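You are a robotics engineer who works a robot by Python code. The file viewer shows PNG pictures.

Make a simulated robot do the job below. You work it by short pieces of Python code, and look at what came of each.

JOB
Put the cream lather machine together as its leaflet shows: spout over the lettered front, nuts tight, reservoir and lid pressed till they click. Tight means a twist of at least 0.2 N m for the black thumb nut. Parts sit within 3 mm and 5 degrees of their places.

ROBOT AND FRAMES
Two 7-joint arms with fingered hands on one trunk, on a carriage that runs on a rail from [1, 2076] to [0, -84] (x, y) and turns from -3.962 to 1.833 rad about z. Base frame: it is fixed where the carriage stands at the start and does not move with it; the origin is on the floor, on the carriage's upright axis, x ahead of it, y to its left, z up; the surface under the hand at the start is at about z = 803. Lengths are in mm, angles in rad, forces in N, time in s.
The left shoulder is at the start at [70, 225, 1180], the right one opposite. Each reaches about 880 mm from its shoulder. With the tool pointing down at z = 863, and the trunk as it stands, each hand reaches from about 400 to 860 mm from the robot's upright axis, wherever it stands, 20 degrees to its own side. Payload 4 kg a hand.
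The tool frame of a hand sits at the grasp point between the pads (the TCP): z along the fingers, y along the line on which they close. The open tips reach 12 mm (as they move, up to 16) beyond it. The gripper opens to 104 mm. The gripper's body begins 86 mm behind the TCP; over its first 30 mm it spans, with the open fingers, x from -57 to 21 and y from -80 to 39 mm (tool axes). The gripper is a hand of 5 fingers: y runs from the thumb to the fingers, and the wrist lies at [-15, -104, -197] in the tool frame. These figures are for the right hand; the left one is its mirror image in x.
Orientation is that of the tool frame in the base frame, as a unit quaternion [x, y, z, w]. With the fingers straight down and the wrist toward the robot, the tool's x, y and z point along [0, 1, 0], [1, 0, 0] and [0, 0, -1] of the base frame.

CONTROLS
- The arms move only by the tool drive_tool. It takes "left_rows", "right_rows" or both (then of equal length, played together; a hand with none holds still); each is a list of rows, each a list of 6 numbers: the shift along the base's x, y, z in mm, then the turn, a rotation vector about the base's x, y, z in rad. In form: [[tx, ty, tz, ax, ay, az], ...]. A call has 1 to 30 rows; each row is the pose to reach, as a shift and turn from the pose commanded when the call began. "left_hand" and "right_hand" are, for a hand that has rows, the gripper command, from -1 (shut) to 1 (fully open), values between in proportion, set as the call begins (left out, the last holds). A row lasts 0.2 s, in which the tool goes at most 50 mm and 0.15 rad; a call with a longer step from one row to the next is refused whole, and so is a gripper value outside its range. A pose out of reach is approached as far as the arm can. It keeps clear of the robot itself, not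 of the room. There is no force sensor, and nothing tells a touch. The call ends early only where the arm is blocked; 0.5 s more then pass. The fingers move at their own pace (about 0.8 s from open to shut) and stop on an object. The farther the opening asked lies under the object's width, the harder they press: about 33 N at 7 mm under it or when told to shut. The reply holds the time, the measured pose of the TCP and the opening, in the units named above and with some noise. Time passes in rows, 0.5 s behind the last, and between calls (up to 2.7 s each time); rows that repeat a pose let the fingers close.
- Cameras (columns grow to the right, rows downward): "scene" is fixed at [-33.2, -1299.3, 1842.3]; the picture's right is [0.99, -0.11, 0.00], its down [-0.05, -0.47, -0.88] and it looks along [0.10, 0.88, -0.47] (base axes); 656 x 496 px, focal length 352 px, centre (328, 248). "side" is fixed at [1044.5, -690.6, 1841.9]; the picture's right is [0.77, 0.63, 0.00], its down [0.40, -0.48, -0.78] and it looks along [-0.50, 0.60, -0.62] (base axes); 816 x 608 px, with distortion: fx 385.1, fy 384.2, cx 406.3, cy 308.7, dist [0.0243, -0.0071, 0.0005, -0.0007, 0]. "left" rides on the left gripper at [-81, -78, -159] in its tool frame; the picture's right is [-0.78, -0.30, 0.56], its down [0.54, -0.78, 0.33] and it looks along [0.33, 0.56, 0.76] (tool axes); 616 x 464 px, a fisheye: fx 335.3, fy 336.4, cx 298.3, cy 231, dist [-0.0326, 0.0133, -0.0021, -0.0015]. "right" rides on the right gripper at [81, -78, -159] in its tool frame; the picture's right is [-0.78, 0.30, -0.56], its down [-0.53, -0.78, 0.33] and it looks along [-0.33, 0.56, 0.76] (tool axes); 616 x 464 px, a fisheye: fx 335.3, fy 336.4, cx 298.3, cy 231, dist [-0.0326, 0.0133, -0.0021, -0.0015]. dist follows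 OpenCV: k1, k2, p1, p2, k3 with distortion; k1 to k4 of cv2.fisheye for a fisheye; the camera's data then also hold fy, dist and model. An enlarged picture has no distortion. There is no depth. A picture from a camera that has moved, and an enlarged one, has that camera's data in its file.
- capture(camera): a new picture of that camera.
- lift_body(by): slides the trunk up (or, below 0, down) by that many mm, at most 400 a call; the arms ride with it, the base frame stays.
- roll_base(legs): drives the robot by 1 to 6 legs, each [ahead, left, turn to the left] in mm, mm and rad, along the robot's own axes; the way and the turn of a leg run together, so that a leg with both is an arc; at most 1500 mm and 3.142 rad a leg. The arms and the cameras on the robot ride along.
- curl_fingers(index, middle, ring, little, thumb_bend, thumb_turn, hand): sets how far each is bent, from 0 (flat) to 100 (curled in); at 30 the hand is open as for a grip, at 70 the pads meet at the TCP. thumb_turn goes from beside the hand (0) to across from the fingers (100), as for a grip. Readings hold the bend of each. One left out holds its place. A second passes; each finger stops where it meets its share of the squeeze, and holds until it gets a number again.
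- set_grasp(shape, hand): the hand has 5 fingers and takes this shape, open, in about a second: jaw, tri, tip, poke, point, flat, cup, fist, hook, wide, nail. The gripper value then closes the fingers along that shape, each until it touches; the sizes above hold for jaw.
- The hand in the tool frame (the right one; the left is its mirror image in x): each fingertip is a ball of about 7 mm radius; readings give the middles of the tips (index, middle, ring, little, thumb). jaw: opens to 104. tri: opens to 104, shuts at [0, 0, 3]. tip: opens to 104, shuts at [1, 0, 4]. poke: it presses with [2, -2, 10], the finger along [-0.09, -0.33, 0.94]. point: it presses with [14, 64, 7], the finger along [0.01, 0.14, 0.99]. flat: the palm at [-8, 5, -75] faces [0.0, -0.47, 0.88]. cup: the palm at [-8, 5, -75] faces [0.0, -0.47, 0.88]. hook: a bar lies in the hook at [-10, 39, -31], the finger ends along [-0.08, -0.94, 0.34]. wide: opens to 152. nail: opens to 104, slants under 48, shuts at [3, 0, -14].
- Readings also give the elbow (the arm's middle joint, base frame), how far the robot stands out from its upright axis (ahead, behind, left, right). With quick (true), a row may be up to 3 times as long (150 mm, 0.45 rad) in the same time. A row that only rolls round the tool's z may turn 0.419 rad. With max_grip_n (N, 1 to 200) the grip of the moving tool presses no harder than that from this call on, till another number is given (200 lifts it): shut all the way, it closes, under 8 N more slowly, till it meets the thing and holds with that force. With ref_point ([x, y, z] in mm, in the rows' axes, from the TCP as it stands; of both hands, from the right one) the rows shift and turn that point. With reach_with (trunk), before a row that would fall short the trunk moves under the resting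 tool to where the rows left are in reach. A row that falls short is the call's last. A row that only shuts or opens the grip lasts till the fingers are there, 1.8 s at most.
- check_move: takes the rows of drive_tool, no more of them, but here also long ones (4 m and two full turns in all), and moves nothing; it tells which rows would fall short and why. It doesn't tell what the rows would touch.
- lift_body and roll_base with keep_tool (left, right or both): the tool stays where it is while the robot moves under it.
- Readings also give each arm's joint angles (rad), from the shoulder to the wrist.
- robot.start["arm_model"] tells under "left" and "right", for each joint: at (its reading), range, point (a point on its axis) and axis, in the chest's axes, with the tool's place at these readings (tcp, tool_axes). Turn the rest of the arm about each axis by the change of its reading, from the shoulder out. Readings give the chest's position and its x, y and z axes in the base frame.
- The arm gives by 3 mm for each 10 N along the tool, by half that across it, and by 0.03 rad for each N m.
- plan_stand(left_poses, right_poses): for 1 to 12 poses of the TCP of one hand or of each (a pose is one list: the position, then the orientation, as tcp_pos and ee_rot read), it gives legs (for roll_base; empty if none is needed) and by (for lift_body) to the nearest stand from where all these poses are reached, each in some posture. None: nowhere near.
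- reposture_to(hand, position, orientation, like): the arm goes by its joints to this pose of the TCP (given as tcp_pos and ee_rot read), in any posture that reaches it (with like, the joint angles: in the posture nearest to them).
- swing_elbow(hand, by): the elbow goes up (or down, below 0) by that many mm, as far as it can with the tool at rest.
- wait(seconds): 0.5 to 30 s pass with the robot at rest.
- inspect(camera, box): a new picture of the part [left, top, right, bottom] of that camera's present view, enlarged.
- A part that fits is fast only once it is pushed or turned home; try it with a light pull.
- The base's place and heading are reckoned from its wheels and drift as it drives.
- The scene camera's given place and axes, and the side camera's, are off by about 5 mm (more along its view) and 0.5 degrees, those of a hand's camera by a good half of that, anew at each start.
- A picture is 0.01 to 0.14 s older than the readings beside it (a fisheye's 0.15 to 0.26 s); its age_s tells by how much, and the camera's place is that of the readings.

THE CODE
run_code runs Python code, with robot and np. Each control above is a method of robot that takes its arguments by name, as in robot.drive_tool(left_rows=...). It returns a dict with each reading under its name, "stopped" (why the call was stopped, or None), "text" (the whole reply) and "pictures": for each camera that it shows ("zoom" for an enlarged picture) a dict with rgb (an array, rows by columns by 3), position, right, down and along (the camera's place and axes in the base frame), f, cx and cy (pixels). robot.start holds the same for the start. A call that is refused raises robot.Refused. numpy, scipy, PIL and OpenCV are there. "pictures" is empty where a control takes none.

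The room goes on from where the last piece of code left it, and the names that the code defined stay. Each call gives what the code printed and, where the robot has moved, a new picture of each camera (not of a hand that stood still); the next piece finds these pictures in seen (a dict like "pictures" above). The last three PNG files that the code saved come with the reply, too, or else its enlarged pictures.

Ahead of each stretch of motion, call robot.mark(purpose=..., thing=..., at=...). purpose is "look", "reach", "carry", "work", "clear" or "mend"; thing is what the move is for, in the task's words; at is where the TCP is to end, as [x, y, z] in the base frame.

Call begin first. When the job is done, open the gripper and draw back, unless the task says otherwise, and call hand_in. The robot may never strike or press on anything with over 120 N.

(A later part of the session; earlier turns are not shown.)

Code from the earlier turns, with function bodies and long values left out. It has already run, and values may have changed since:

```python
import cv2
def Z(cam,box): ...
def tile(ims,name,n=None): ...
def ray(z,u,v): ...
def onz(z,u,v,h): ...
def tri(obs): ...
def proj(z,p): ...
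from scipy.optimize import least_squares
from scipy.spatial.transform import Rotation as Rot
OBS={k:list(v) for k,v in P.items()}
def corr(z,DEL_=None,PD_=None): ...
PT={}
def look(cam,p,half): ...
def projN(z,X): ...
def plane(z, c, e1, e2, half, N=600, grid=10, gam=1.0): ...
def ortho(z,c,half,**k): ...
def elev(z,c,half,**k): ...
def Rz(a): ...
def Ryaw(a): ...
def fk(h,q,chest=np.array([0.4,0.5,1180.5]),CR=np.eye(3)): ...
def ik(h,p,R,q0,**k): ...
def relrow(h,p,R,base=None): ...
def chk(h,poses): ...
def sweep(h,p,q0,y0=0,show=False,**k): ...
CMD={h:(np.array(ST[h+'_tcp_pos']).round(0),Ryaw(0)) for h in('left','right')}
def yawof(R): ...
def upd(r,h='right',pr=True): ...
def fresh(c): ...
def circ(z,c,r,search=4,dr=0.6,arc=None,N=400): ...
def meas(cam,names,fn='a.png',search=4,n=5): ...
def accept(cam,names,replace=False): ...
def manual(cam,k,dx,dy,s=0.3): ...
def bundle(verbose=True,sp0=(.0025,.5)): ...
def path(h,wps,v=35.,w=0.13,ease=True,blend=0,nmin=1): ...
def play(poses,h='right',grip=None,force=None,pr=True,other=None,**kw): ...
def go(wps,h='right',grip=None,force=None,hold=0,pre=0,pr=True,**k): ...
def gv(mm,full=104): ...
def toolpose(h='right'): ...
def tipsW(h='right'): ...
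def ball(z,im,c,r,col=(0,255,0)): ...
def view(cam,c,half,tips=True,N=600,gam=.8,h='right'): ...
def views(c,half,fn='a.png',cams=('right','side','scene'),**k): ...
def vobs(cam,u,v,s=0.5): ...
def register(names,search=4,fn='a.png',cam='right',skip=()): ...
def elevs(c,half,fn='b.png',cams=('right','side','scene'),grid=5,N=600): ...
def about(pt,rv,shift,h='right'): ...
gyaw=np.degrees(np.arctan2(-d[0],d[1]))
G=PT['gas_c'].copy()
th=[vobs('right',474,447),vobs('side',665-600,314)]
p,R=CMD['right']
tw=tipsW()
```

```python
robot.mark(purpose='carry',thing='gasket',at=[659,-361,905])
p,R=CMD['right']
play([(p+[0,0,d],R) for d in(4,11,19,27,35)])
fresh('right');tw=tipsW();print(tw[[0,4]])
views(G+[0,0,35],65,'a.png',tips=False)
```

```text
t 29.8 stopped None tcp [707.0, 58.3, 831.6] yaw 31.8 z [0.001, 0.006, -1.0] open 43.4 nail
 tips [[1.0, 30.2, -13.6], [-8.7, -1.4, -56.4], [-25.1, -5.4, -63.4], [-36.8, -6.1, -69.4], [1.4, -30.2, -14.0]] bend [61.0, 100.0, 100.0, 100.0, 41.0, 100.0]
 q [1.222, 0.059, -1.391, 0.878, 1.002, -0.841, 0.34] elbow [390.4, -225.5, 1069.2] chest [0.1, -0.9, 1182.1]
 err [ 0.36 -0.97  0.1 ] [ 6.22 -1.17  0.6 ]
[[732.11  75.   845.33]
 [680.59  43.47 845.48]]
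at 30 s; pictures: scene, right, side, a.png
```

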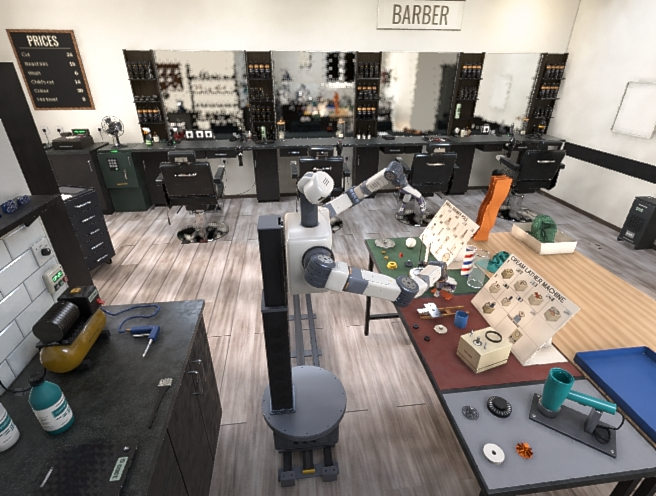

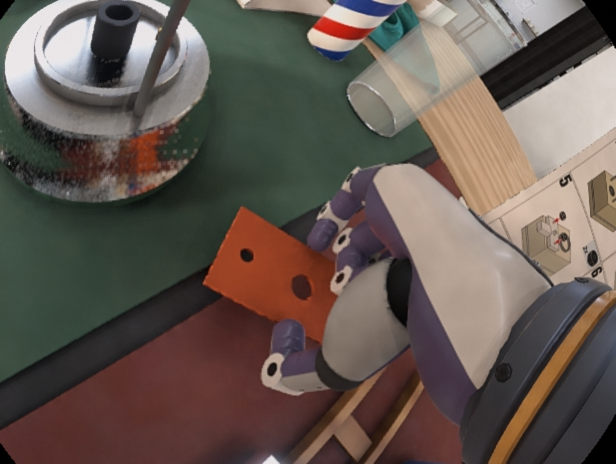

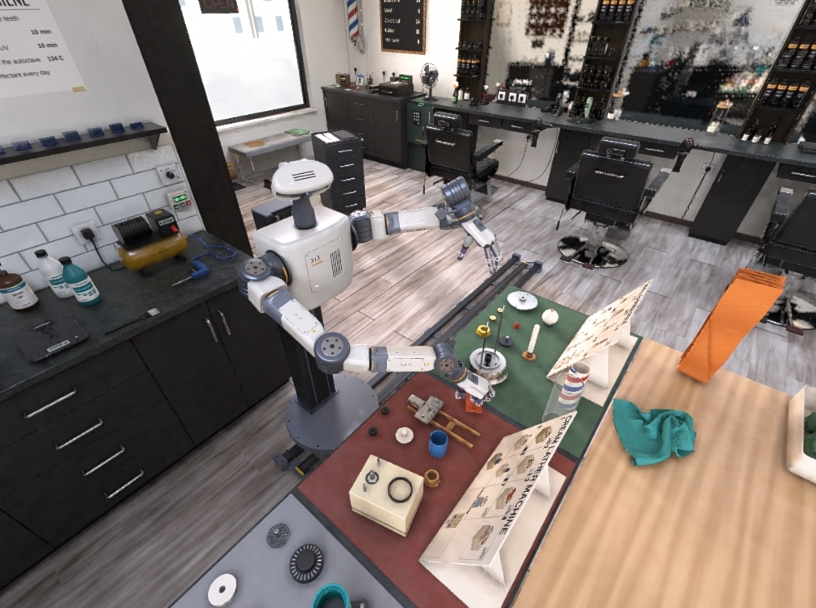

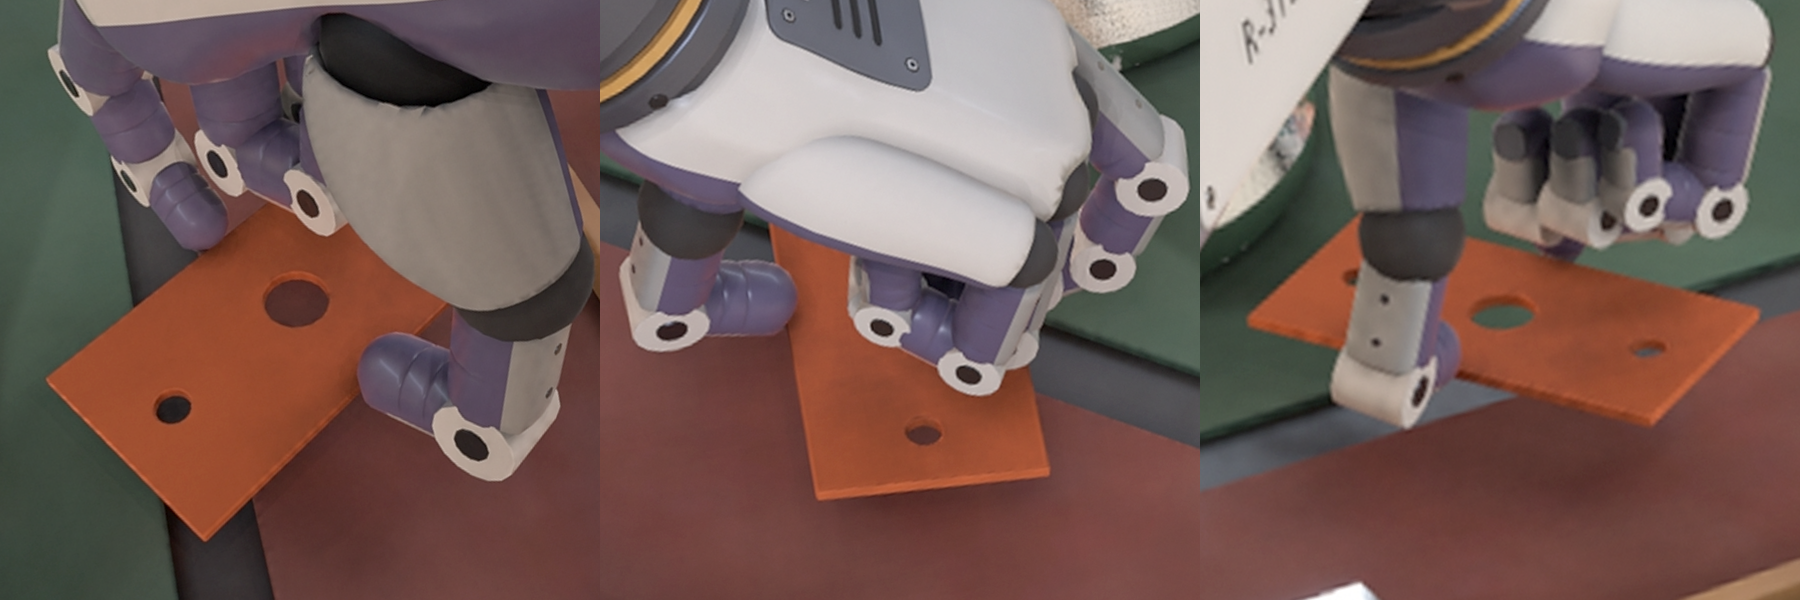

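```python
GM={'k1':[49.8,24.8,0],'k2':[49.8,-24.8,0],'k3':[-49.8,-24.8,0],'k4':[-49.8,24.8,0],'h1':[36,0,0],'h2':[-36,0,0],'c':[0,0,0]}
def fitpose(M,obs,p0,R0_,freecam=True):
    rs=[(np.array(M[k],float),)+ray(corr(o[0]),o[1],o[2])+(o[3],o[0]['cam']) for k,o in obs]
    def f(x):
        R=Rot.from_rotvec(x[3:6]).as_matrix()@R0_
        return np.concatenate([np.cross(p0+x[:3]+R@m-o-(x[6:9] if c=='right' else 0),d)/s for m,o,d,s,c in rs]+[x[6:9]/(1.0 if freecam else .01)])
    s=least_squares(f,np.zeros(9));x=s.x
    res=np.linalg.norm(s.fun[:-3].reshape(-1,3),axis=1)*np.array([r[3] for r in rs])
    R=Rot.from_rotvec(x[3:6]).as_matrix()@R0_
    print('pose',p0+x[:3],'yaw %.2f'%np.degrees(np.arctan2(-R[0,0],R[1,0])),'normal',R[:,2].round(3).tolist(),'camshift',x[6:9],'res',res.round(1))
    return p0+x[:3],R
def Robj(yaw): return Rz(yaw)@np.array([[0,1,0],[-1,0,0],[0,0,1.]]).T   # object x = tool x; z up
GM={k:[v[0],-v[1],0] for k,v in GM.items()}
ob=[('k1',vobs('right',48,378)),('k2',vobs('right',205,539)),('h1',vobs('right',173,406)),('c',vobs('right',296,299)),
('k3',vobs('side',218,492)),('k4',vobs('side',448,467)),('h2',vobs('side',324,430)),
('k2',vobs('scene',49,316)),('k3',vobs('scene',450,416)),('k4',vobs('scene',559,311)),('h2',vobs('scene',447,348)),('c',vobs('scene',303,311))]
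gp,gR=fitpose(GM,ob,G+[0,0,35],Robj(gyaw))
p,R=toolpose(); print('in tool',R.T@(gp-p),R.T@gR)
for nm,a,b in (('little DIP',(282,328),(447,205)),('little PIP',(368,375),(521,210))):
    o1=vobs('side',*a);o2=vobs('scene',*b); w,e=tri([(corr(o1[0]),o1[1],o1[2]),(corr(o2[0]),o2[1],o2[2])]); print(nm,R.T@(w-p),e)
o=vobs('right',308,202);oo,d=ray(corr(o[0]),o[1],o[2]);oo=R.T@(oo-p);d=R.T@d;print('middle DIP',oo+d*(-1.5-oo[0])/d[0])
```

```text
pose [707.11  58.5  838.44] yaw 31.88 normal [-0.023, 0.062, 0.998] camshift [-1.07 -0.26 -0.8 ] res [0.1 0.4 0.3 0.4 0.2 0.6 0.5 0.4 0.3 0.7 0.2 0.1]
in tool [ 0.14  0.23 -6.84] [[ 1.    0.    0.07]
 [-0.   -1.    0.02]
 [ 0.07 -0.02 -1.  ]]
little DIP [-40.26  -9.21 -52.26] [0.1, 0.1]
little PIP [-49.07   7.53 -44.56] [0.0, 0.0]
middle DIP [ -1.5   -0.09 -38.77]
at 30 s; pictures: none, as the robot has not moved
```

```python
def ortho_(R): U,_,V=np.linalg.svd(R); return U@V
INH=(R.T@(gp-p),ortho_(R.T@gR))
def toolfor(op,oR): 
    Rt=oR@INH[1].T; return (np.array(op,float)-Rt@INH[0],Rt)
def machine():
    s1,s2=PT['stud1top'],PT['stud2top'];d=s1-s2; return (s1+s2)/2,np.degrees(np.arctan2(-d[0],d[1]))
mc,myaw=machine();print(mc,myaw)
go([toolfor([700,10,925],Robj(29)),toolfor([672,-240,968],Robj(19)),toolfor([mc[0],mc[1]+8,964],Robj(myaw)),toolfor([mc[0],mc[1],946],Robj(myaw))],v=28,blend=.7)
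fresh('right')
views(mc+[0,0,5],62,'a.png',tips=False)
```

```text
[ 659.22 -360.8   934.88] 14.490999721381815
t 34.0 stopped None tcp [658.5, -361.5, 938.5] yaw 14.6 z [-0.003, 0.071, -0.997] open 43.3 nail
 tips [[1.5, 28.1, -12.5], [-8.7, -1.4, -56.4], [-25.1, -5.4, -63.4], [-36.8, -6.1, -69.4], [1.4, -30.2, -14.0]] bend [62.0, 100.0, 100.0, 100.0, 41.0, 100.0]
 q [1.215, 1.019, -1.178, 1.401, 1.379, -0.958, 0.108] elbow [254.6, -506.4, 1117.9] chest [0.2, -1.2, 1179.4]
 err [-0.53 -0.99 -0.67] [-0.73  2.61  2.83]
at 34 s; pictures: scene, right, side, a.png
```

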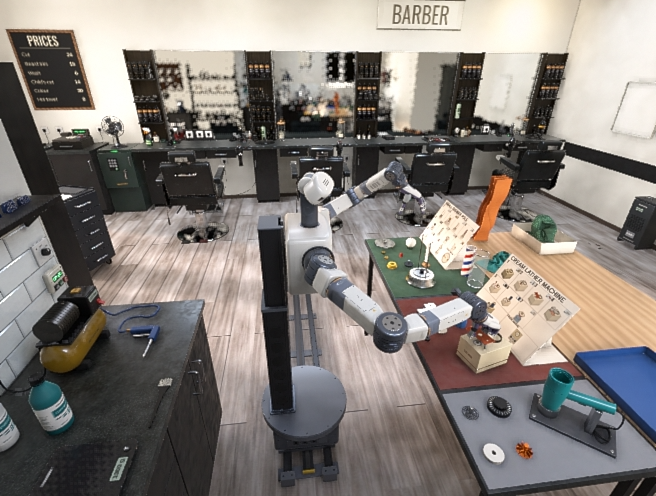

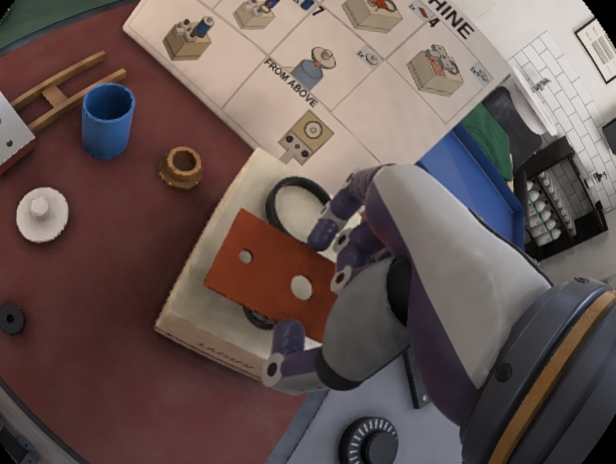

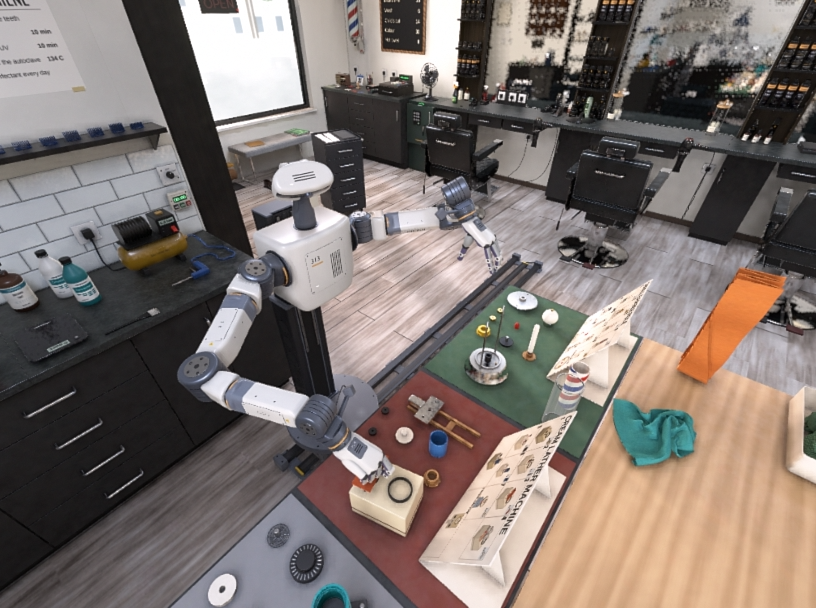

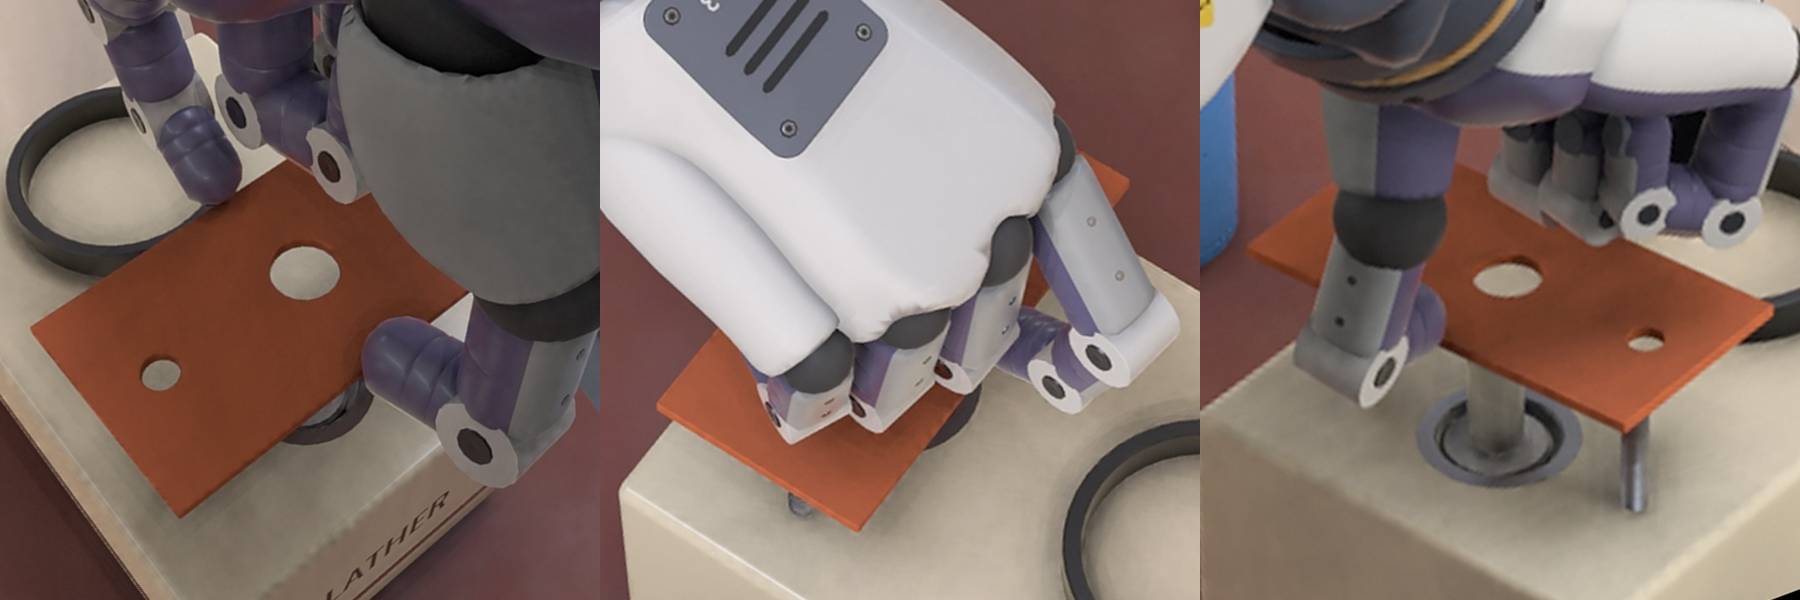

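```python
meas('right',['cuptop','lidtop','holder','ring','nutB'],'c.png')
accept('right',['cuptop','holder','ring','nutB'])
bundle(['stud1top','stud2top'])
PATCH={}
def patches(M,op,oR,lst,half=9,fn='a.png',N=300,n=6,rad={}):
    ims=[]
    for cam,k in lst:
        c=op+oR@np.array(M[k],float); z=look(cam,c,half*1.5); im=ortho(z,c,half,N=N,grid=0,gam=.6); s=N/2/half
        PATCH[(cam,k)]=(z,c,s,N)
        px=lambda w:(int(round((N-1)/2-(w[1]-c[1])*s)),int(round((N-1)/2-(w[0]-c[0])*s)))
        if k in rad:
            for t in np.linspace(0,6.283,30,endpoint=False): cv2.circle(im,px(c+rad[k]*np.array([np.cos(t),np.sin(t),0])),1,(0,255,0),-1)
        elif k[0]=='k':
            for ax in(0,1):
                for d in np.arange(0,half,.8): cv2.circle(im,px(c-np.sign(M[k][ax])*d*oR[:,ax]),1,(0,255,0),-1)
        cv2.drawMarker(im,(N//2,N//2),(255,255,0),cv2.MARKER_CROSS,9,1)
        cv2.putText(im,cam+' '+k,(3,15),0,.55,(255,255,0),1);ims.append(im)
    tile(ims,fn,min(n,len(ims)));print('px/mm',s)
def pobs(cam,k,du,dv,s=.25):
    z,c,sc,N=PATCH[(cam,k)]; uv=proj(corr(z),c+np.array([-dv/sc,-du/sc,0])); return (k,(z,uv[0],uv[1],s))
def objnow():
    p,R=toolpose(); return p+R@INH[0],R@INH[1]
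op,oR=objnow();print(op)
GR={'h1':3.7,'h2':3.7,'c':7.15}
LST=[('right',k) for k in('k1','k2','h1','c')]+[('side',k) for k in('k3','k4','k1')]+[('scene',k) for k in('k2','k3','k4','h2','c')]
patches(GM,op,oR,LST,half=10,N=400,n=4,rad=GR)
```

```text
cuptop [-0.25 -4.2 ] r 22.60; lidtop [ 1.15 -3.75] r 6.90; holder [-0.05 -2.9 ] r 12.80; ring [-0.85 -1.6 ] r 26.20; nutB [ 2.3  -3.25] r 12.10; 
stud1top [ 650.22 -326.12  934.77] sd [0.7 0.6 0.7] res [0.1 0.1 0.2 0.3 0.1]
stud2top [ 668.22 -395.87  934.74] sd [0.7 0.7 0.7] res [0.1 0.  0.1 0. ]
scene [ 7.54  8.17 -0.18] [ -2.39  -0.75 -10.98]
side [1.72 0.6  2.6 ] [-2.08 -1.95  3.26]
right [ 1.44 -4.29  0.04] [-0.03  0.45  2.95]
r21 [-0.04 -2.88  1.58] [-0.48 -0.1   0.  ]
r25 [-0.52  0.99 -0.4 ] [0.22 0.14 0.05]
r32 [ 1.31 -4.3   1.53] [ 0.19 -0.51 -1.38]
cost 54.2 n 166
[ 658.71 -361.79  945.33]
px/mm 20.0
at 34 s; pictures: c.png, a.png
```

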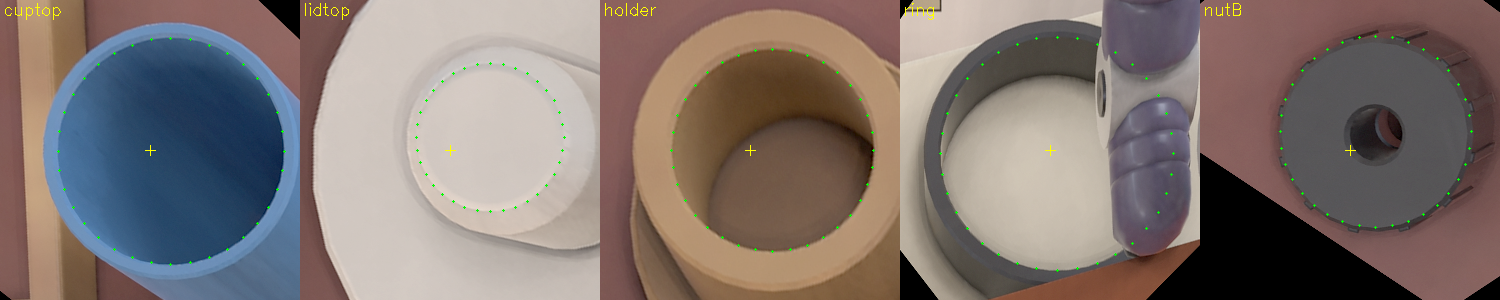

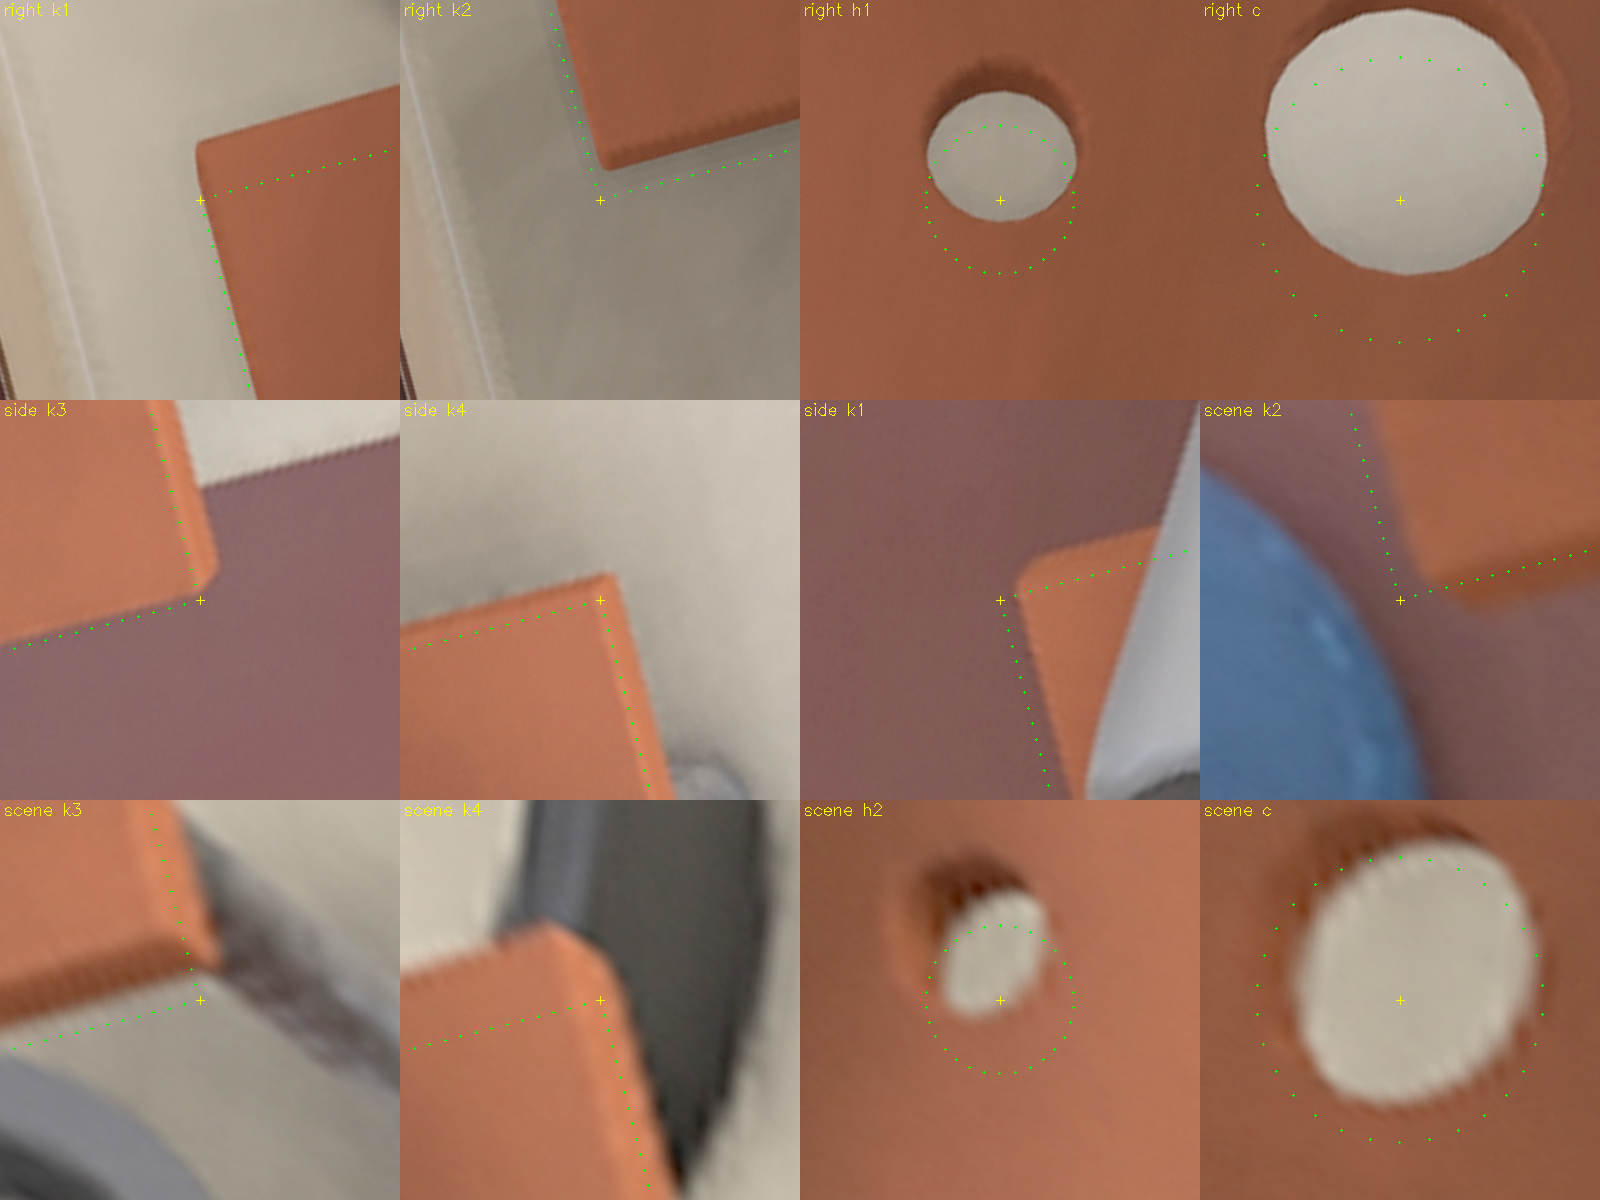

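```python
ob=[pobs('right','k1',-4,-57),pobs('right','k2',3,-50),pobs('right','h1',2,-56),pobs('right','c',12,-68),pobs('side','k3',-3,-7),pobs('side','k4',-2,-10),pobs('side','k1',12,-23),
pobs('scene','k2',25,-15,.4),pobs('scene','k3',-37,-63,.4),pobs('scene','k4',-48,-78,.4),pobs('scene','h2',-32,-62,.4),pobs('scene','c',-5,-38,.4)]
gp,gR=fitpose(GM,ob,op,oR)
mc,myaw=machine();print(mc,myaw)
for k,s in(('h1','stud1top'),('h2','stud2top')): print(k,gp+gR@GM[k]-PT[s])
```

```text
pose [ 660.04 -362.4   946.49] yaw 14.75 normal [-0.011, 0.025, 1.0] camshift [-0.98 -0.59 -0.76] res [0.2 0.1 0.  0.1 0.1 0.2 0.1 0.2 0.2 0.3 0.1 0.3]
[ 659.22 -361.    934.76] 14.470378605589497
h1 [ 0.65 -1.47 10.76]
h2 [ 0.98 -1.33 12.71]
at 34 s; pictures: none, as the robot has not moved
```

```python
def correct(gp,gR,tp,tR):
    rv=Rot.from_matrix(tR@gR.T).as_rotvec(); return about(gp,rv,np.array(tp,float)-gp)
go([correct(gp,gR,[mc[0],mc[1],940],Robj(myaw))],v=4,nmin=2)
fresh('right')
meas('right',['cuptop','lidtop','holder','ring','nutB'],'c.png',search=5)
accept('right',['cuptop','holder','ring','nutB'])
bundle(['stud1top','stud2top'])
mc,myaw=machine()
op,oR=np.array([mc[0],mc[1],940]),Robj(myaw)
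patches(GM,op,oR,LST,half=10,N=400,n=4,rad=GR)
```

```text
t 35.1 stopped None tcp [658.0, -358.2, 933.7] yaw 14.0 z [-0.009, 0.099, -0.995] open 43.3 nail
 tips [[0.4, 28.5, -13.4], [-8.7, -1.4, -56.4], [-24.9, -4.7, -63.8], [-36.8, -6.1, -69.4], [2.4, -30.7, -14.5]] bend [63.0, 100.0, 100.0, 100.0, 40.0, 100.0]
 q [1.201, 1.018, -1.173, 1.396, 1.395, -0.946, 0.115] elbow [255.1, -505.3, 1115.0] chest [0.1, -1.1, 1179.4]
 err [-0.14  0.72  0.97] [ 2.46 -1.84 -1.65]
cuptop [3.7  2.05] r 23.20; lidtop [2.8 1.5] r 7.00; holder [3.5 1.1] r 12.80; ring [ 3.05 -0.3 ] r 26.90; nutB [2.55 1.15] r 12.30; 
stud1top [ 650.38 -326.21  934.85] sd [0.7 0.6 0.6] res [0.1 0.1 0.2 0.3 0.1]
stud2top [ 668.43 -395.95  934.84] sd [0.7 0.7 0.7] res [0.1 0.  0.1 0. ]
scene [ 7.28  7.89 -1.11] [ -2.18  -0.65 -11.27]
side [1.26 0.36 1.89] [-2.07 -2.3   3.5 ]
right [ 1.31 -4.2  -1.33] [-0.11  0.63  2.95]
r25 [-0.34  1.13 -0.39] [0.26 0.1  0.06]
r32 [ 2.19 -3.77  2.27] [ 0.3  -0.62 -1.4 ]
r34 [-3.68 -2.34 -3.59] [-0.44  0.46  0.  ]
cost 59.5 n 170
px/mm 20.0
at 35 s; pictures: scene, right, side, c.png, a.png
```

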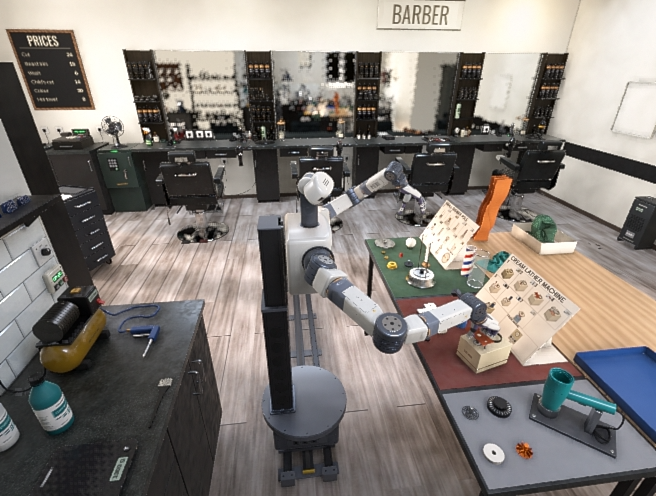

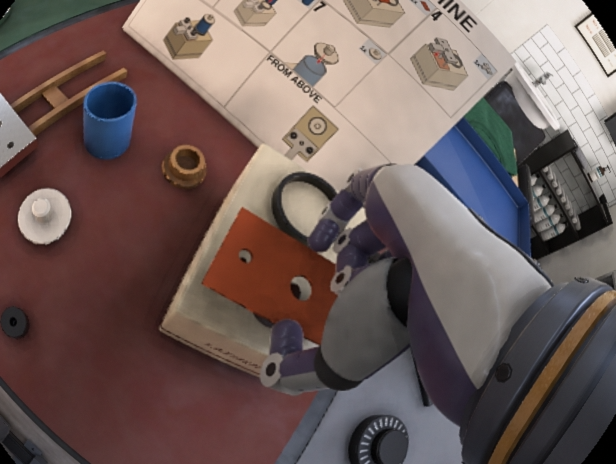

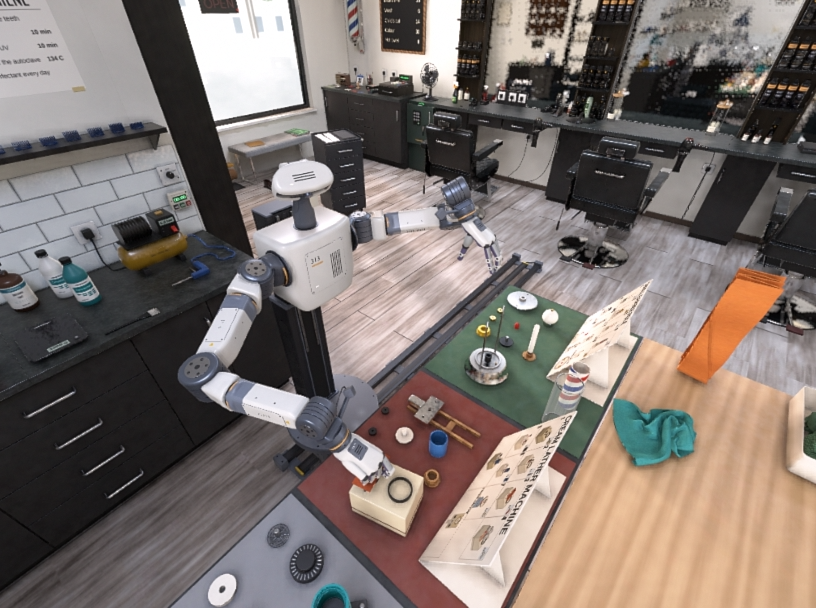

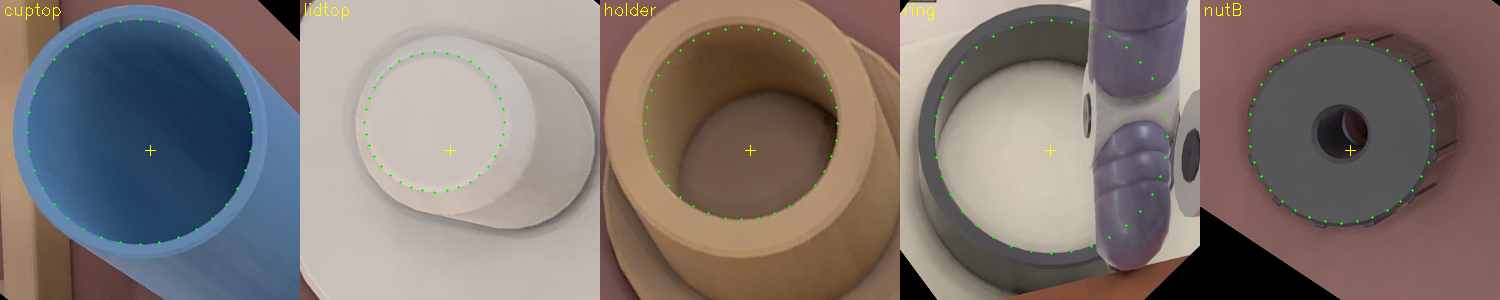

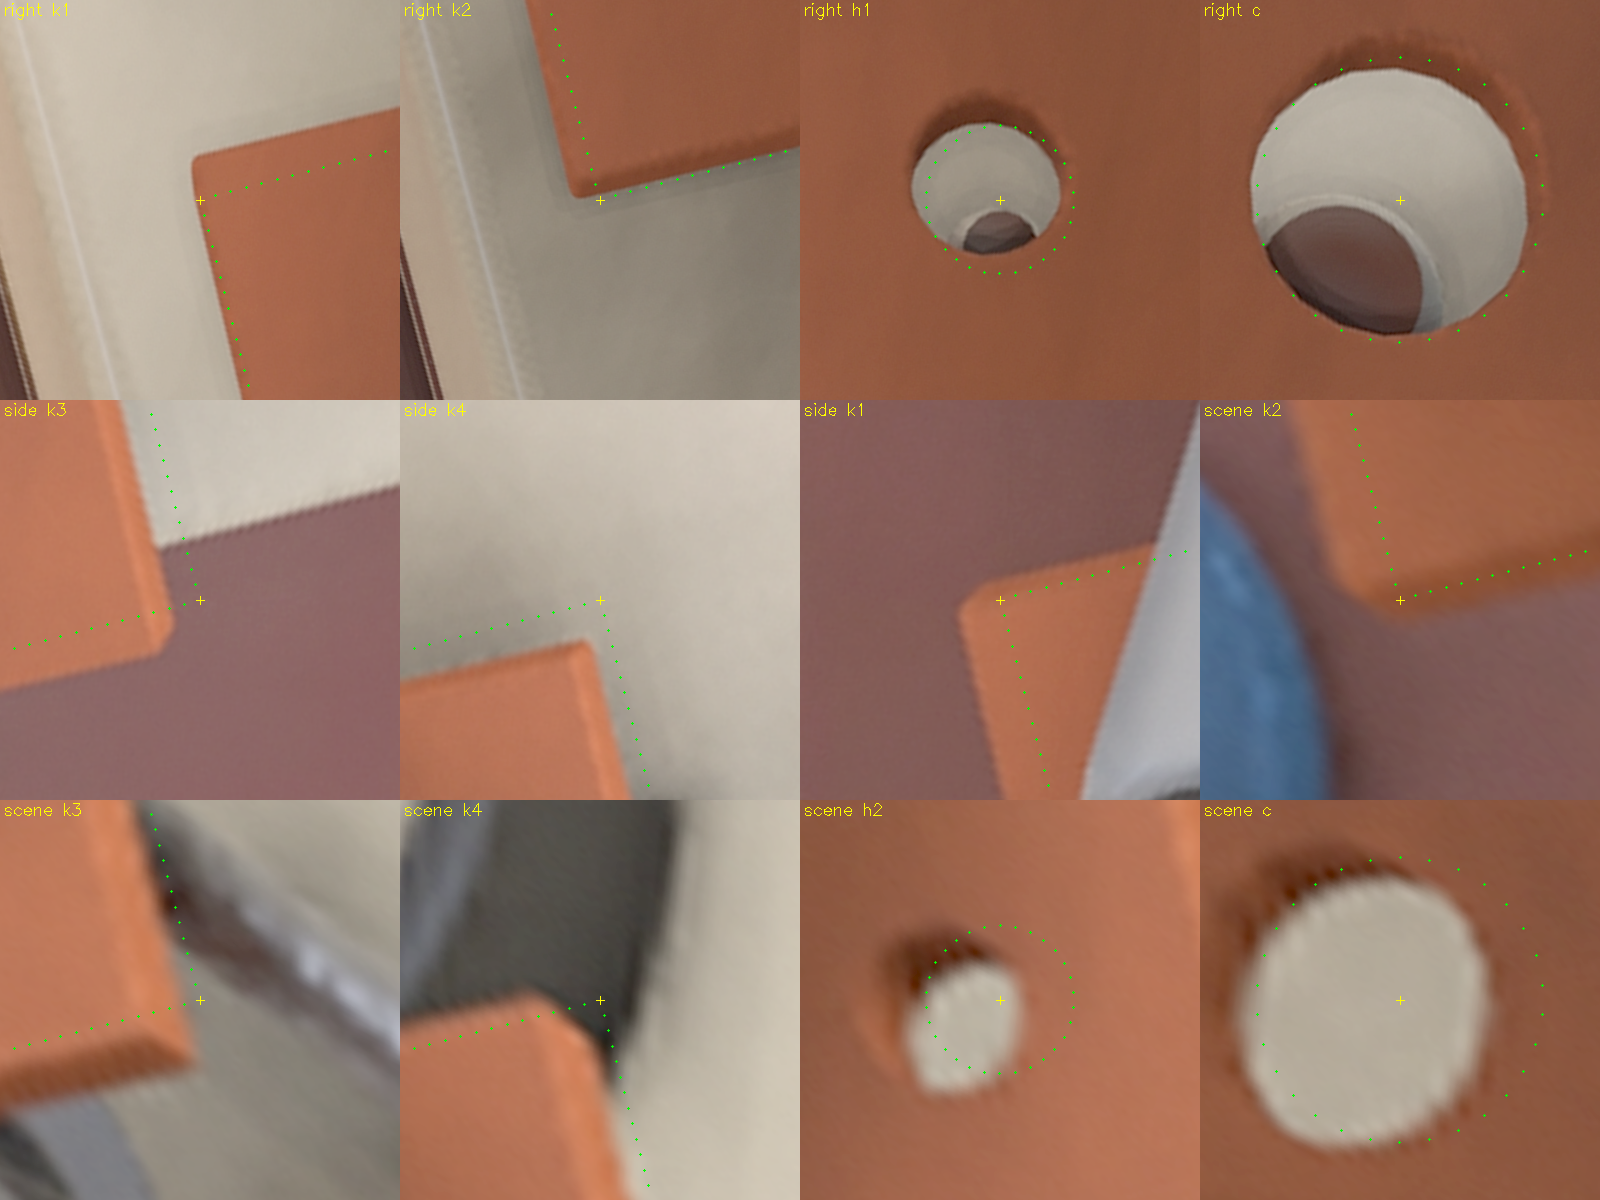

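```python
ob=[pobs('right','k1',-7,-43),pobs('right','k2',-25,-22),pobs('right','h1',-14,-24),pobs('right','c',-8,-12),pobs('side','k3',-42,53),pobs('side','k4',-33,57),pobs('side','k1',-43,6),
pobs('scene','k2',-55,-10,.4),pobs('scene','k3',-60,33,.4),pobs('scene','k4',-65,-10,.4),pobs('scene','h2',-52,15,.4),pobs('scene','c',-53,3,.4)]
gp,gR=fitpose(GM,ob,op,oR)
print(mc,myaw)
for k,s in(('h1','stud1top'),('h2','stud2top')): print(k,gp+gR@GM[k]-PT[s])
```

```text
pose [ 658.54 -359.45  941.3 ] yaw 13.15 normal [-0.031, 0.0, 1.0] camshift [-0.89  1.08  0.36] res [0.1 0.2 0.  0.1 0.1 0.1 0.1 0.2 0.3 0.4 0.3 0.3]
[ 659.41 -361.08  934.84] 14.513515774689164
h1 [-0.03  1.81  6.2 ]
h2 [-1.71  1.44  6.72]
at 35 s; pictures: none, as the robot has not moved
```

```python
a=about(gp,[0,0,np.radians(1.2)],[.75,-1.35,-1.5]); b=(a[0]+[0,0,-5],a[1])
play([a,(a[0]+[0,0,-1],a[1]),(a[0]+[0,0,-3],a[1]),b])
fresh('right')
op,oR=np.array([mc[0],mc[1],934.8]),Robj(myaw)
patches(GM,op,oR,LST,half=10,N=400,n=4,rad=GR)
views(mc+[0,0,0],62,'b.png',tips=False)
```

```text
t 36.4 stopped None tcp [660.1, -360.6, 925.5] yaw 15.4 z [-0.012, 0.097, -0.995] open 43.3 nail
 tips [[0.4, 28.5, -13.4], [-8.7, -1.4, -56.4], [-24.9, -4.7, -63.8], [-36.8, -6.1, -69.4], [2.4, -30.7, -14.5]] bend [63.0, 100.0, 100.0, 100.0, 40.0, 100.0]
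 q [1.187, 1.012, -1.169, 1.374, 1.417, -0.934, 0.065] elbow [254.2, -503.7, 1112.0] chest [0.1, -1.1, 1179.4]
 err [ 1.22 -0.32 -0.73] [ 0.97 -1.76  1.48]
px/mm 20.0
at 36 s; pictures: scene, right, side, a.png, b.png
```

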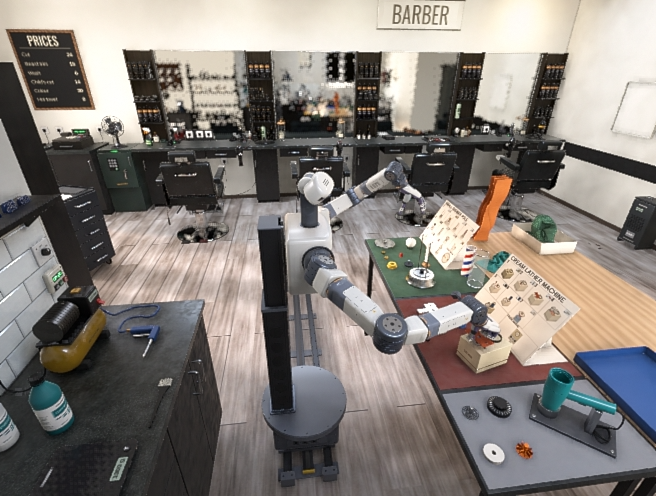

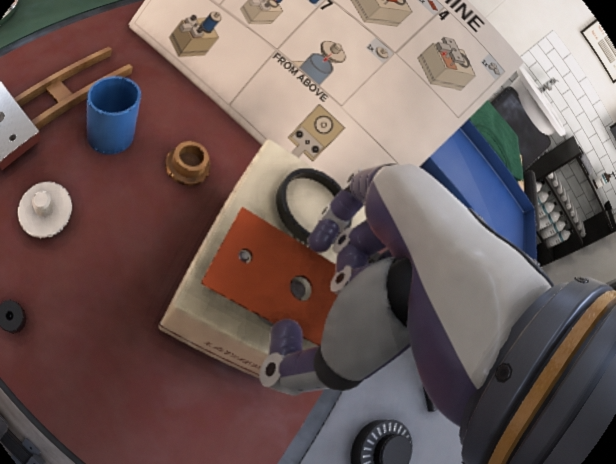

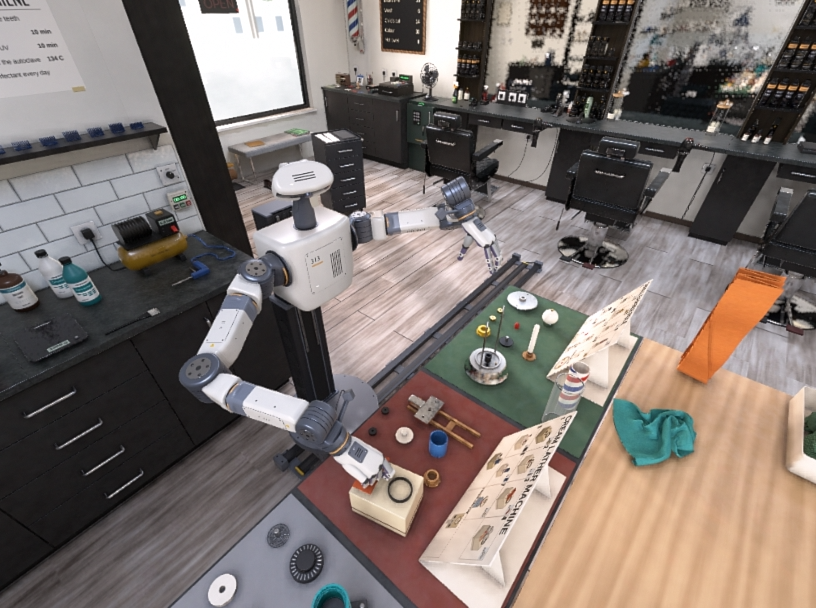

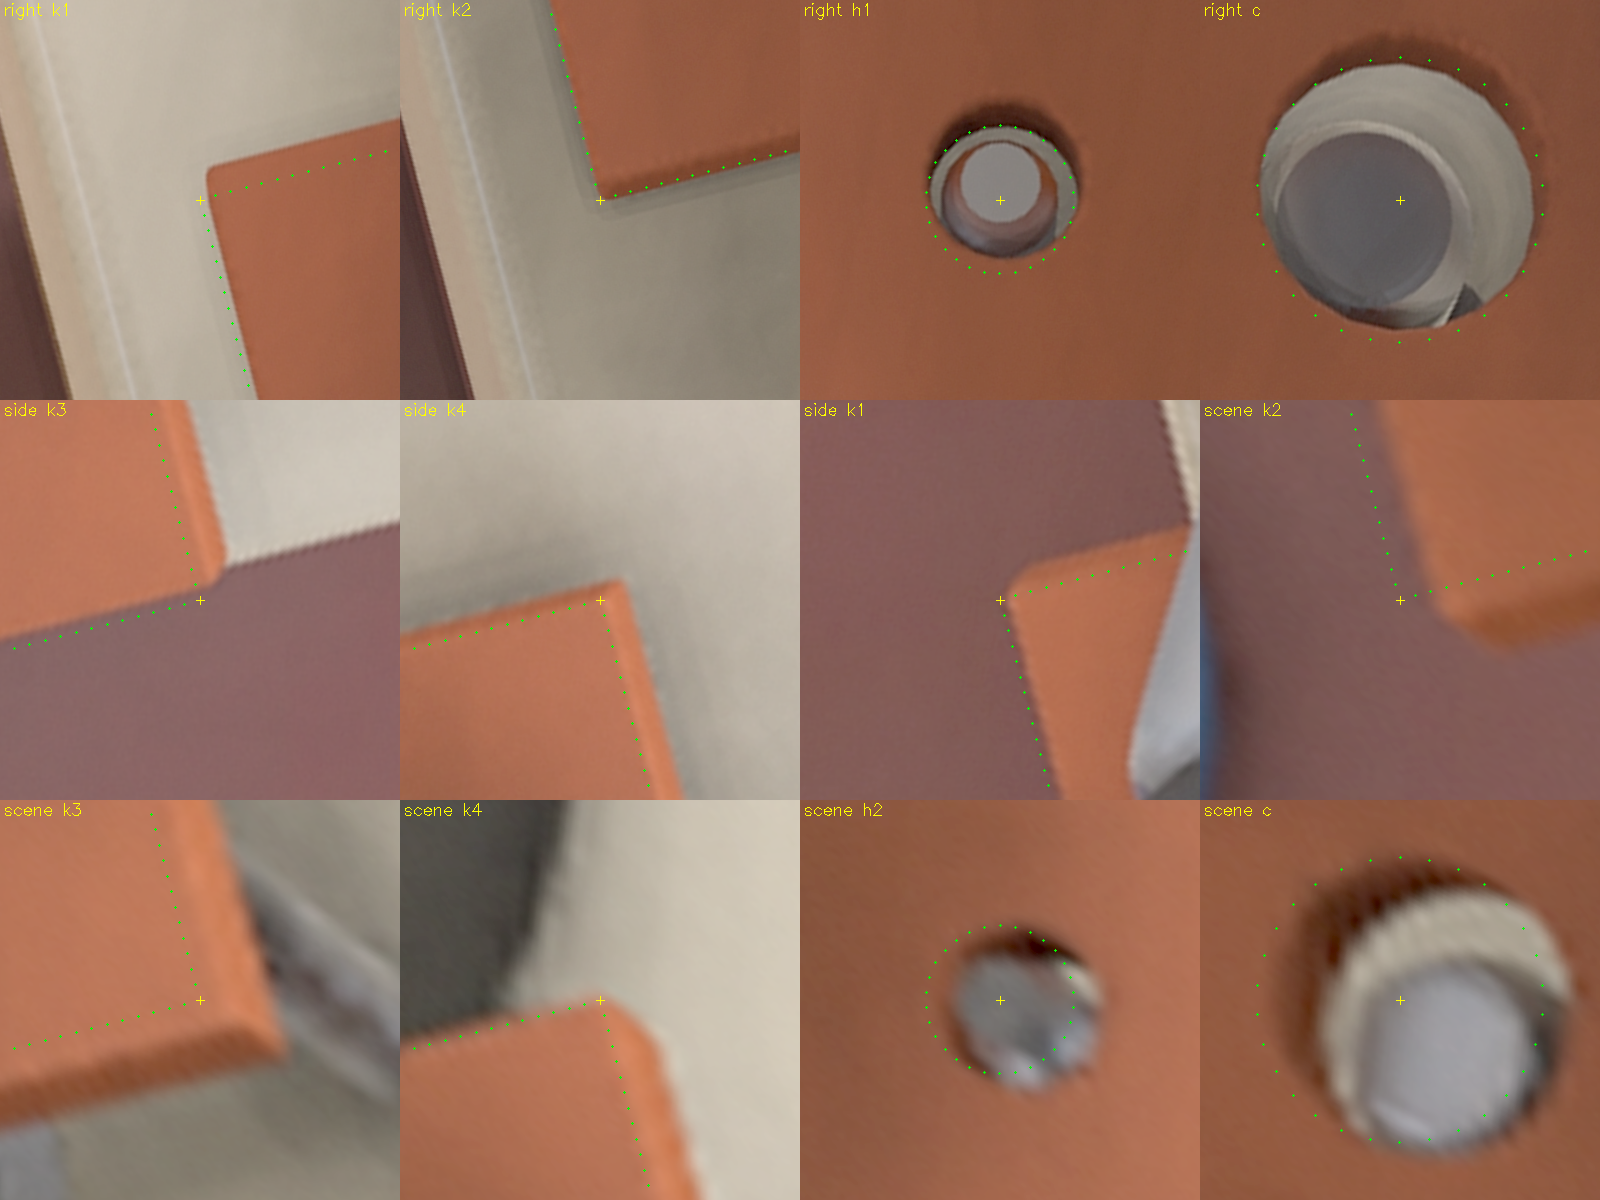

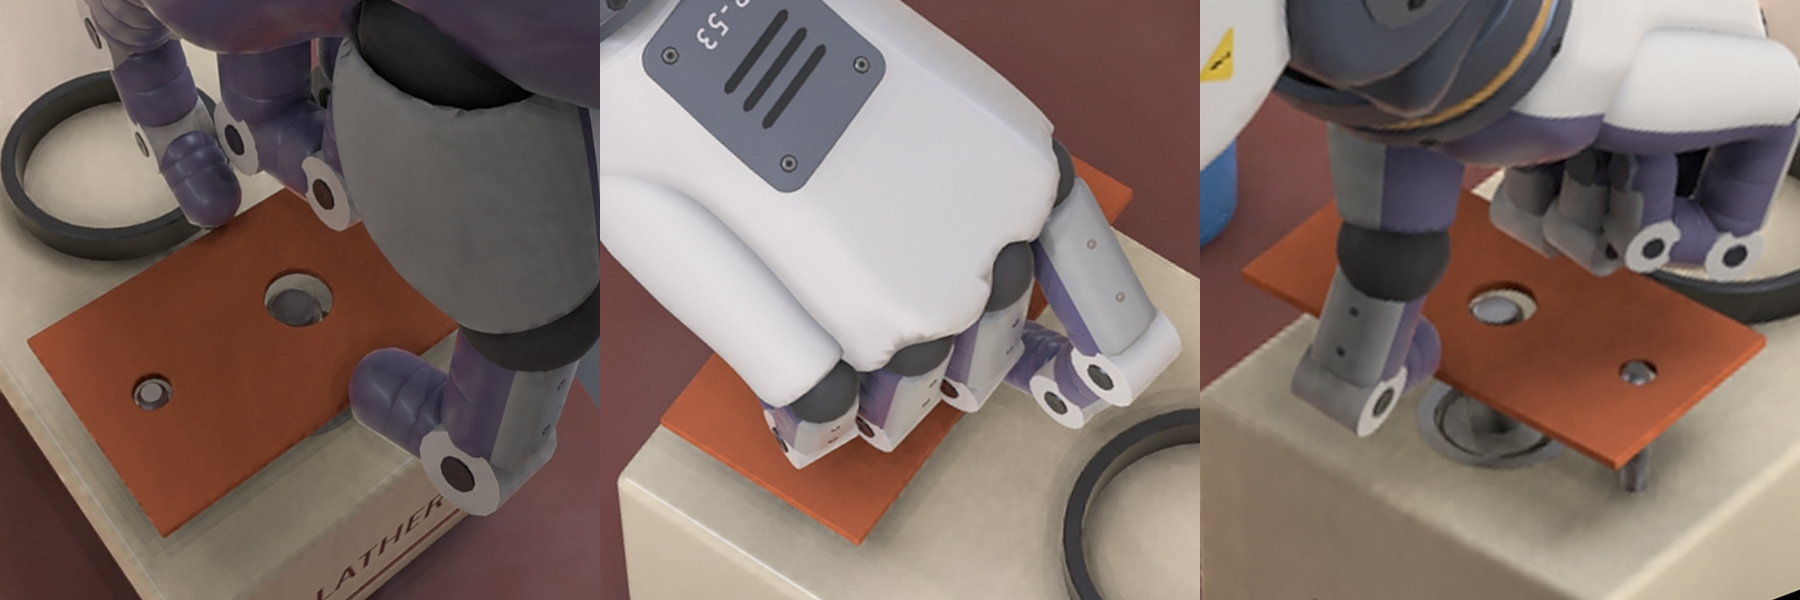

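```python
p,R=CMD['right']
go([(p+[0,.4,-23],R)],v=5)
views(mc+[0,0,-15],62,'b.png',tips=False)
```

```text
t 38.1 stopped None tcp [660.3, -359.4, 903.3] yaw 15.3 z [-0.012, 0.097, -0.995] open 43.4 nail
 tips [[0.4, 28.5, -13.4], [-8.7, -1.4, -56.4], [-24.9, -4.7, -63.8], [-36.8, -6.1, -69.4], [2.4, -30.7, -14.5]] bend [62.0, 100.0, 100.0, 100.0, 41.0, 100.0]
 q [1.161, 1.005, -1.201, 1.36, 1.417, -0.878, 0.058] elbow [254.4, -503.4, 1110.1] chest [1.4, 0.4, 1182.4]
 err [1.42 0.48 0.07] [ 0.97 -1.63 -1.32]
at 38 s; pictures: scene, right, side, b.png
```

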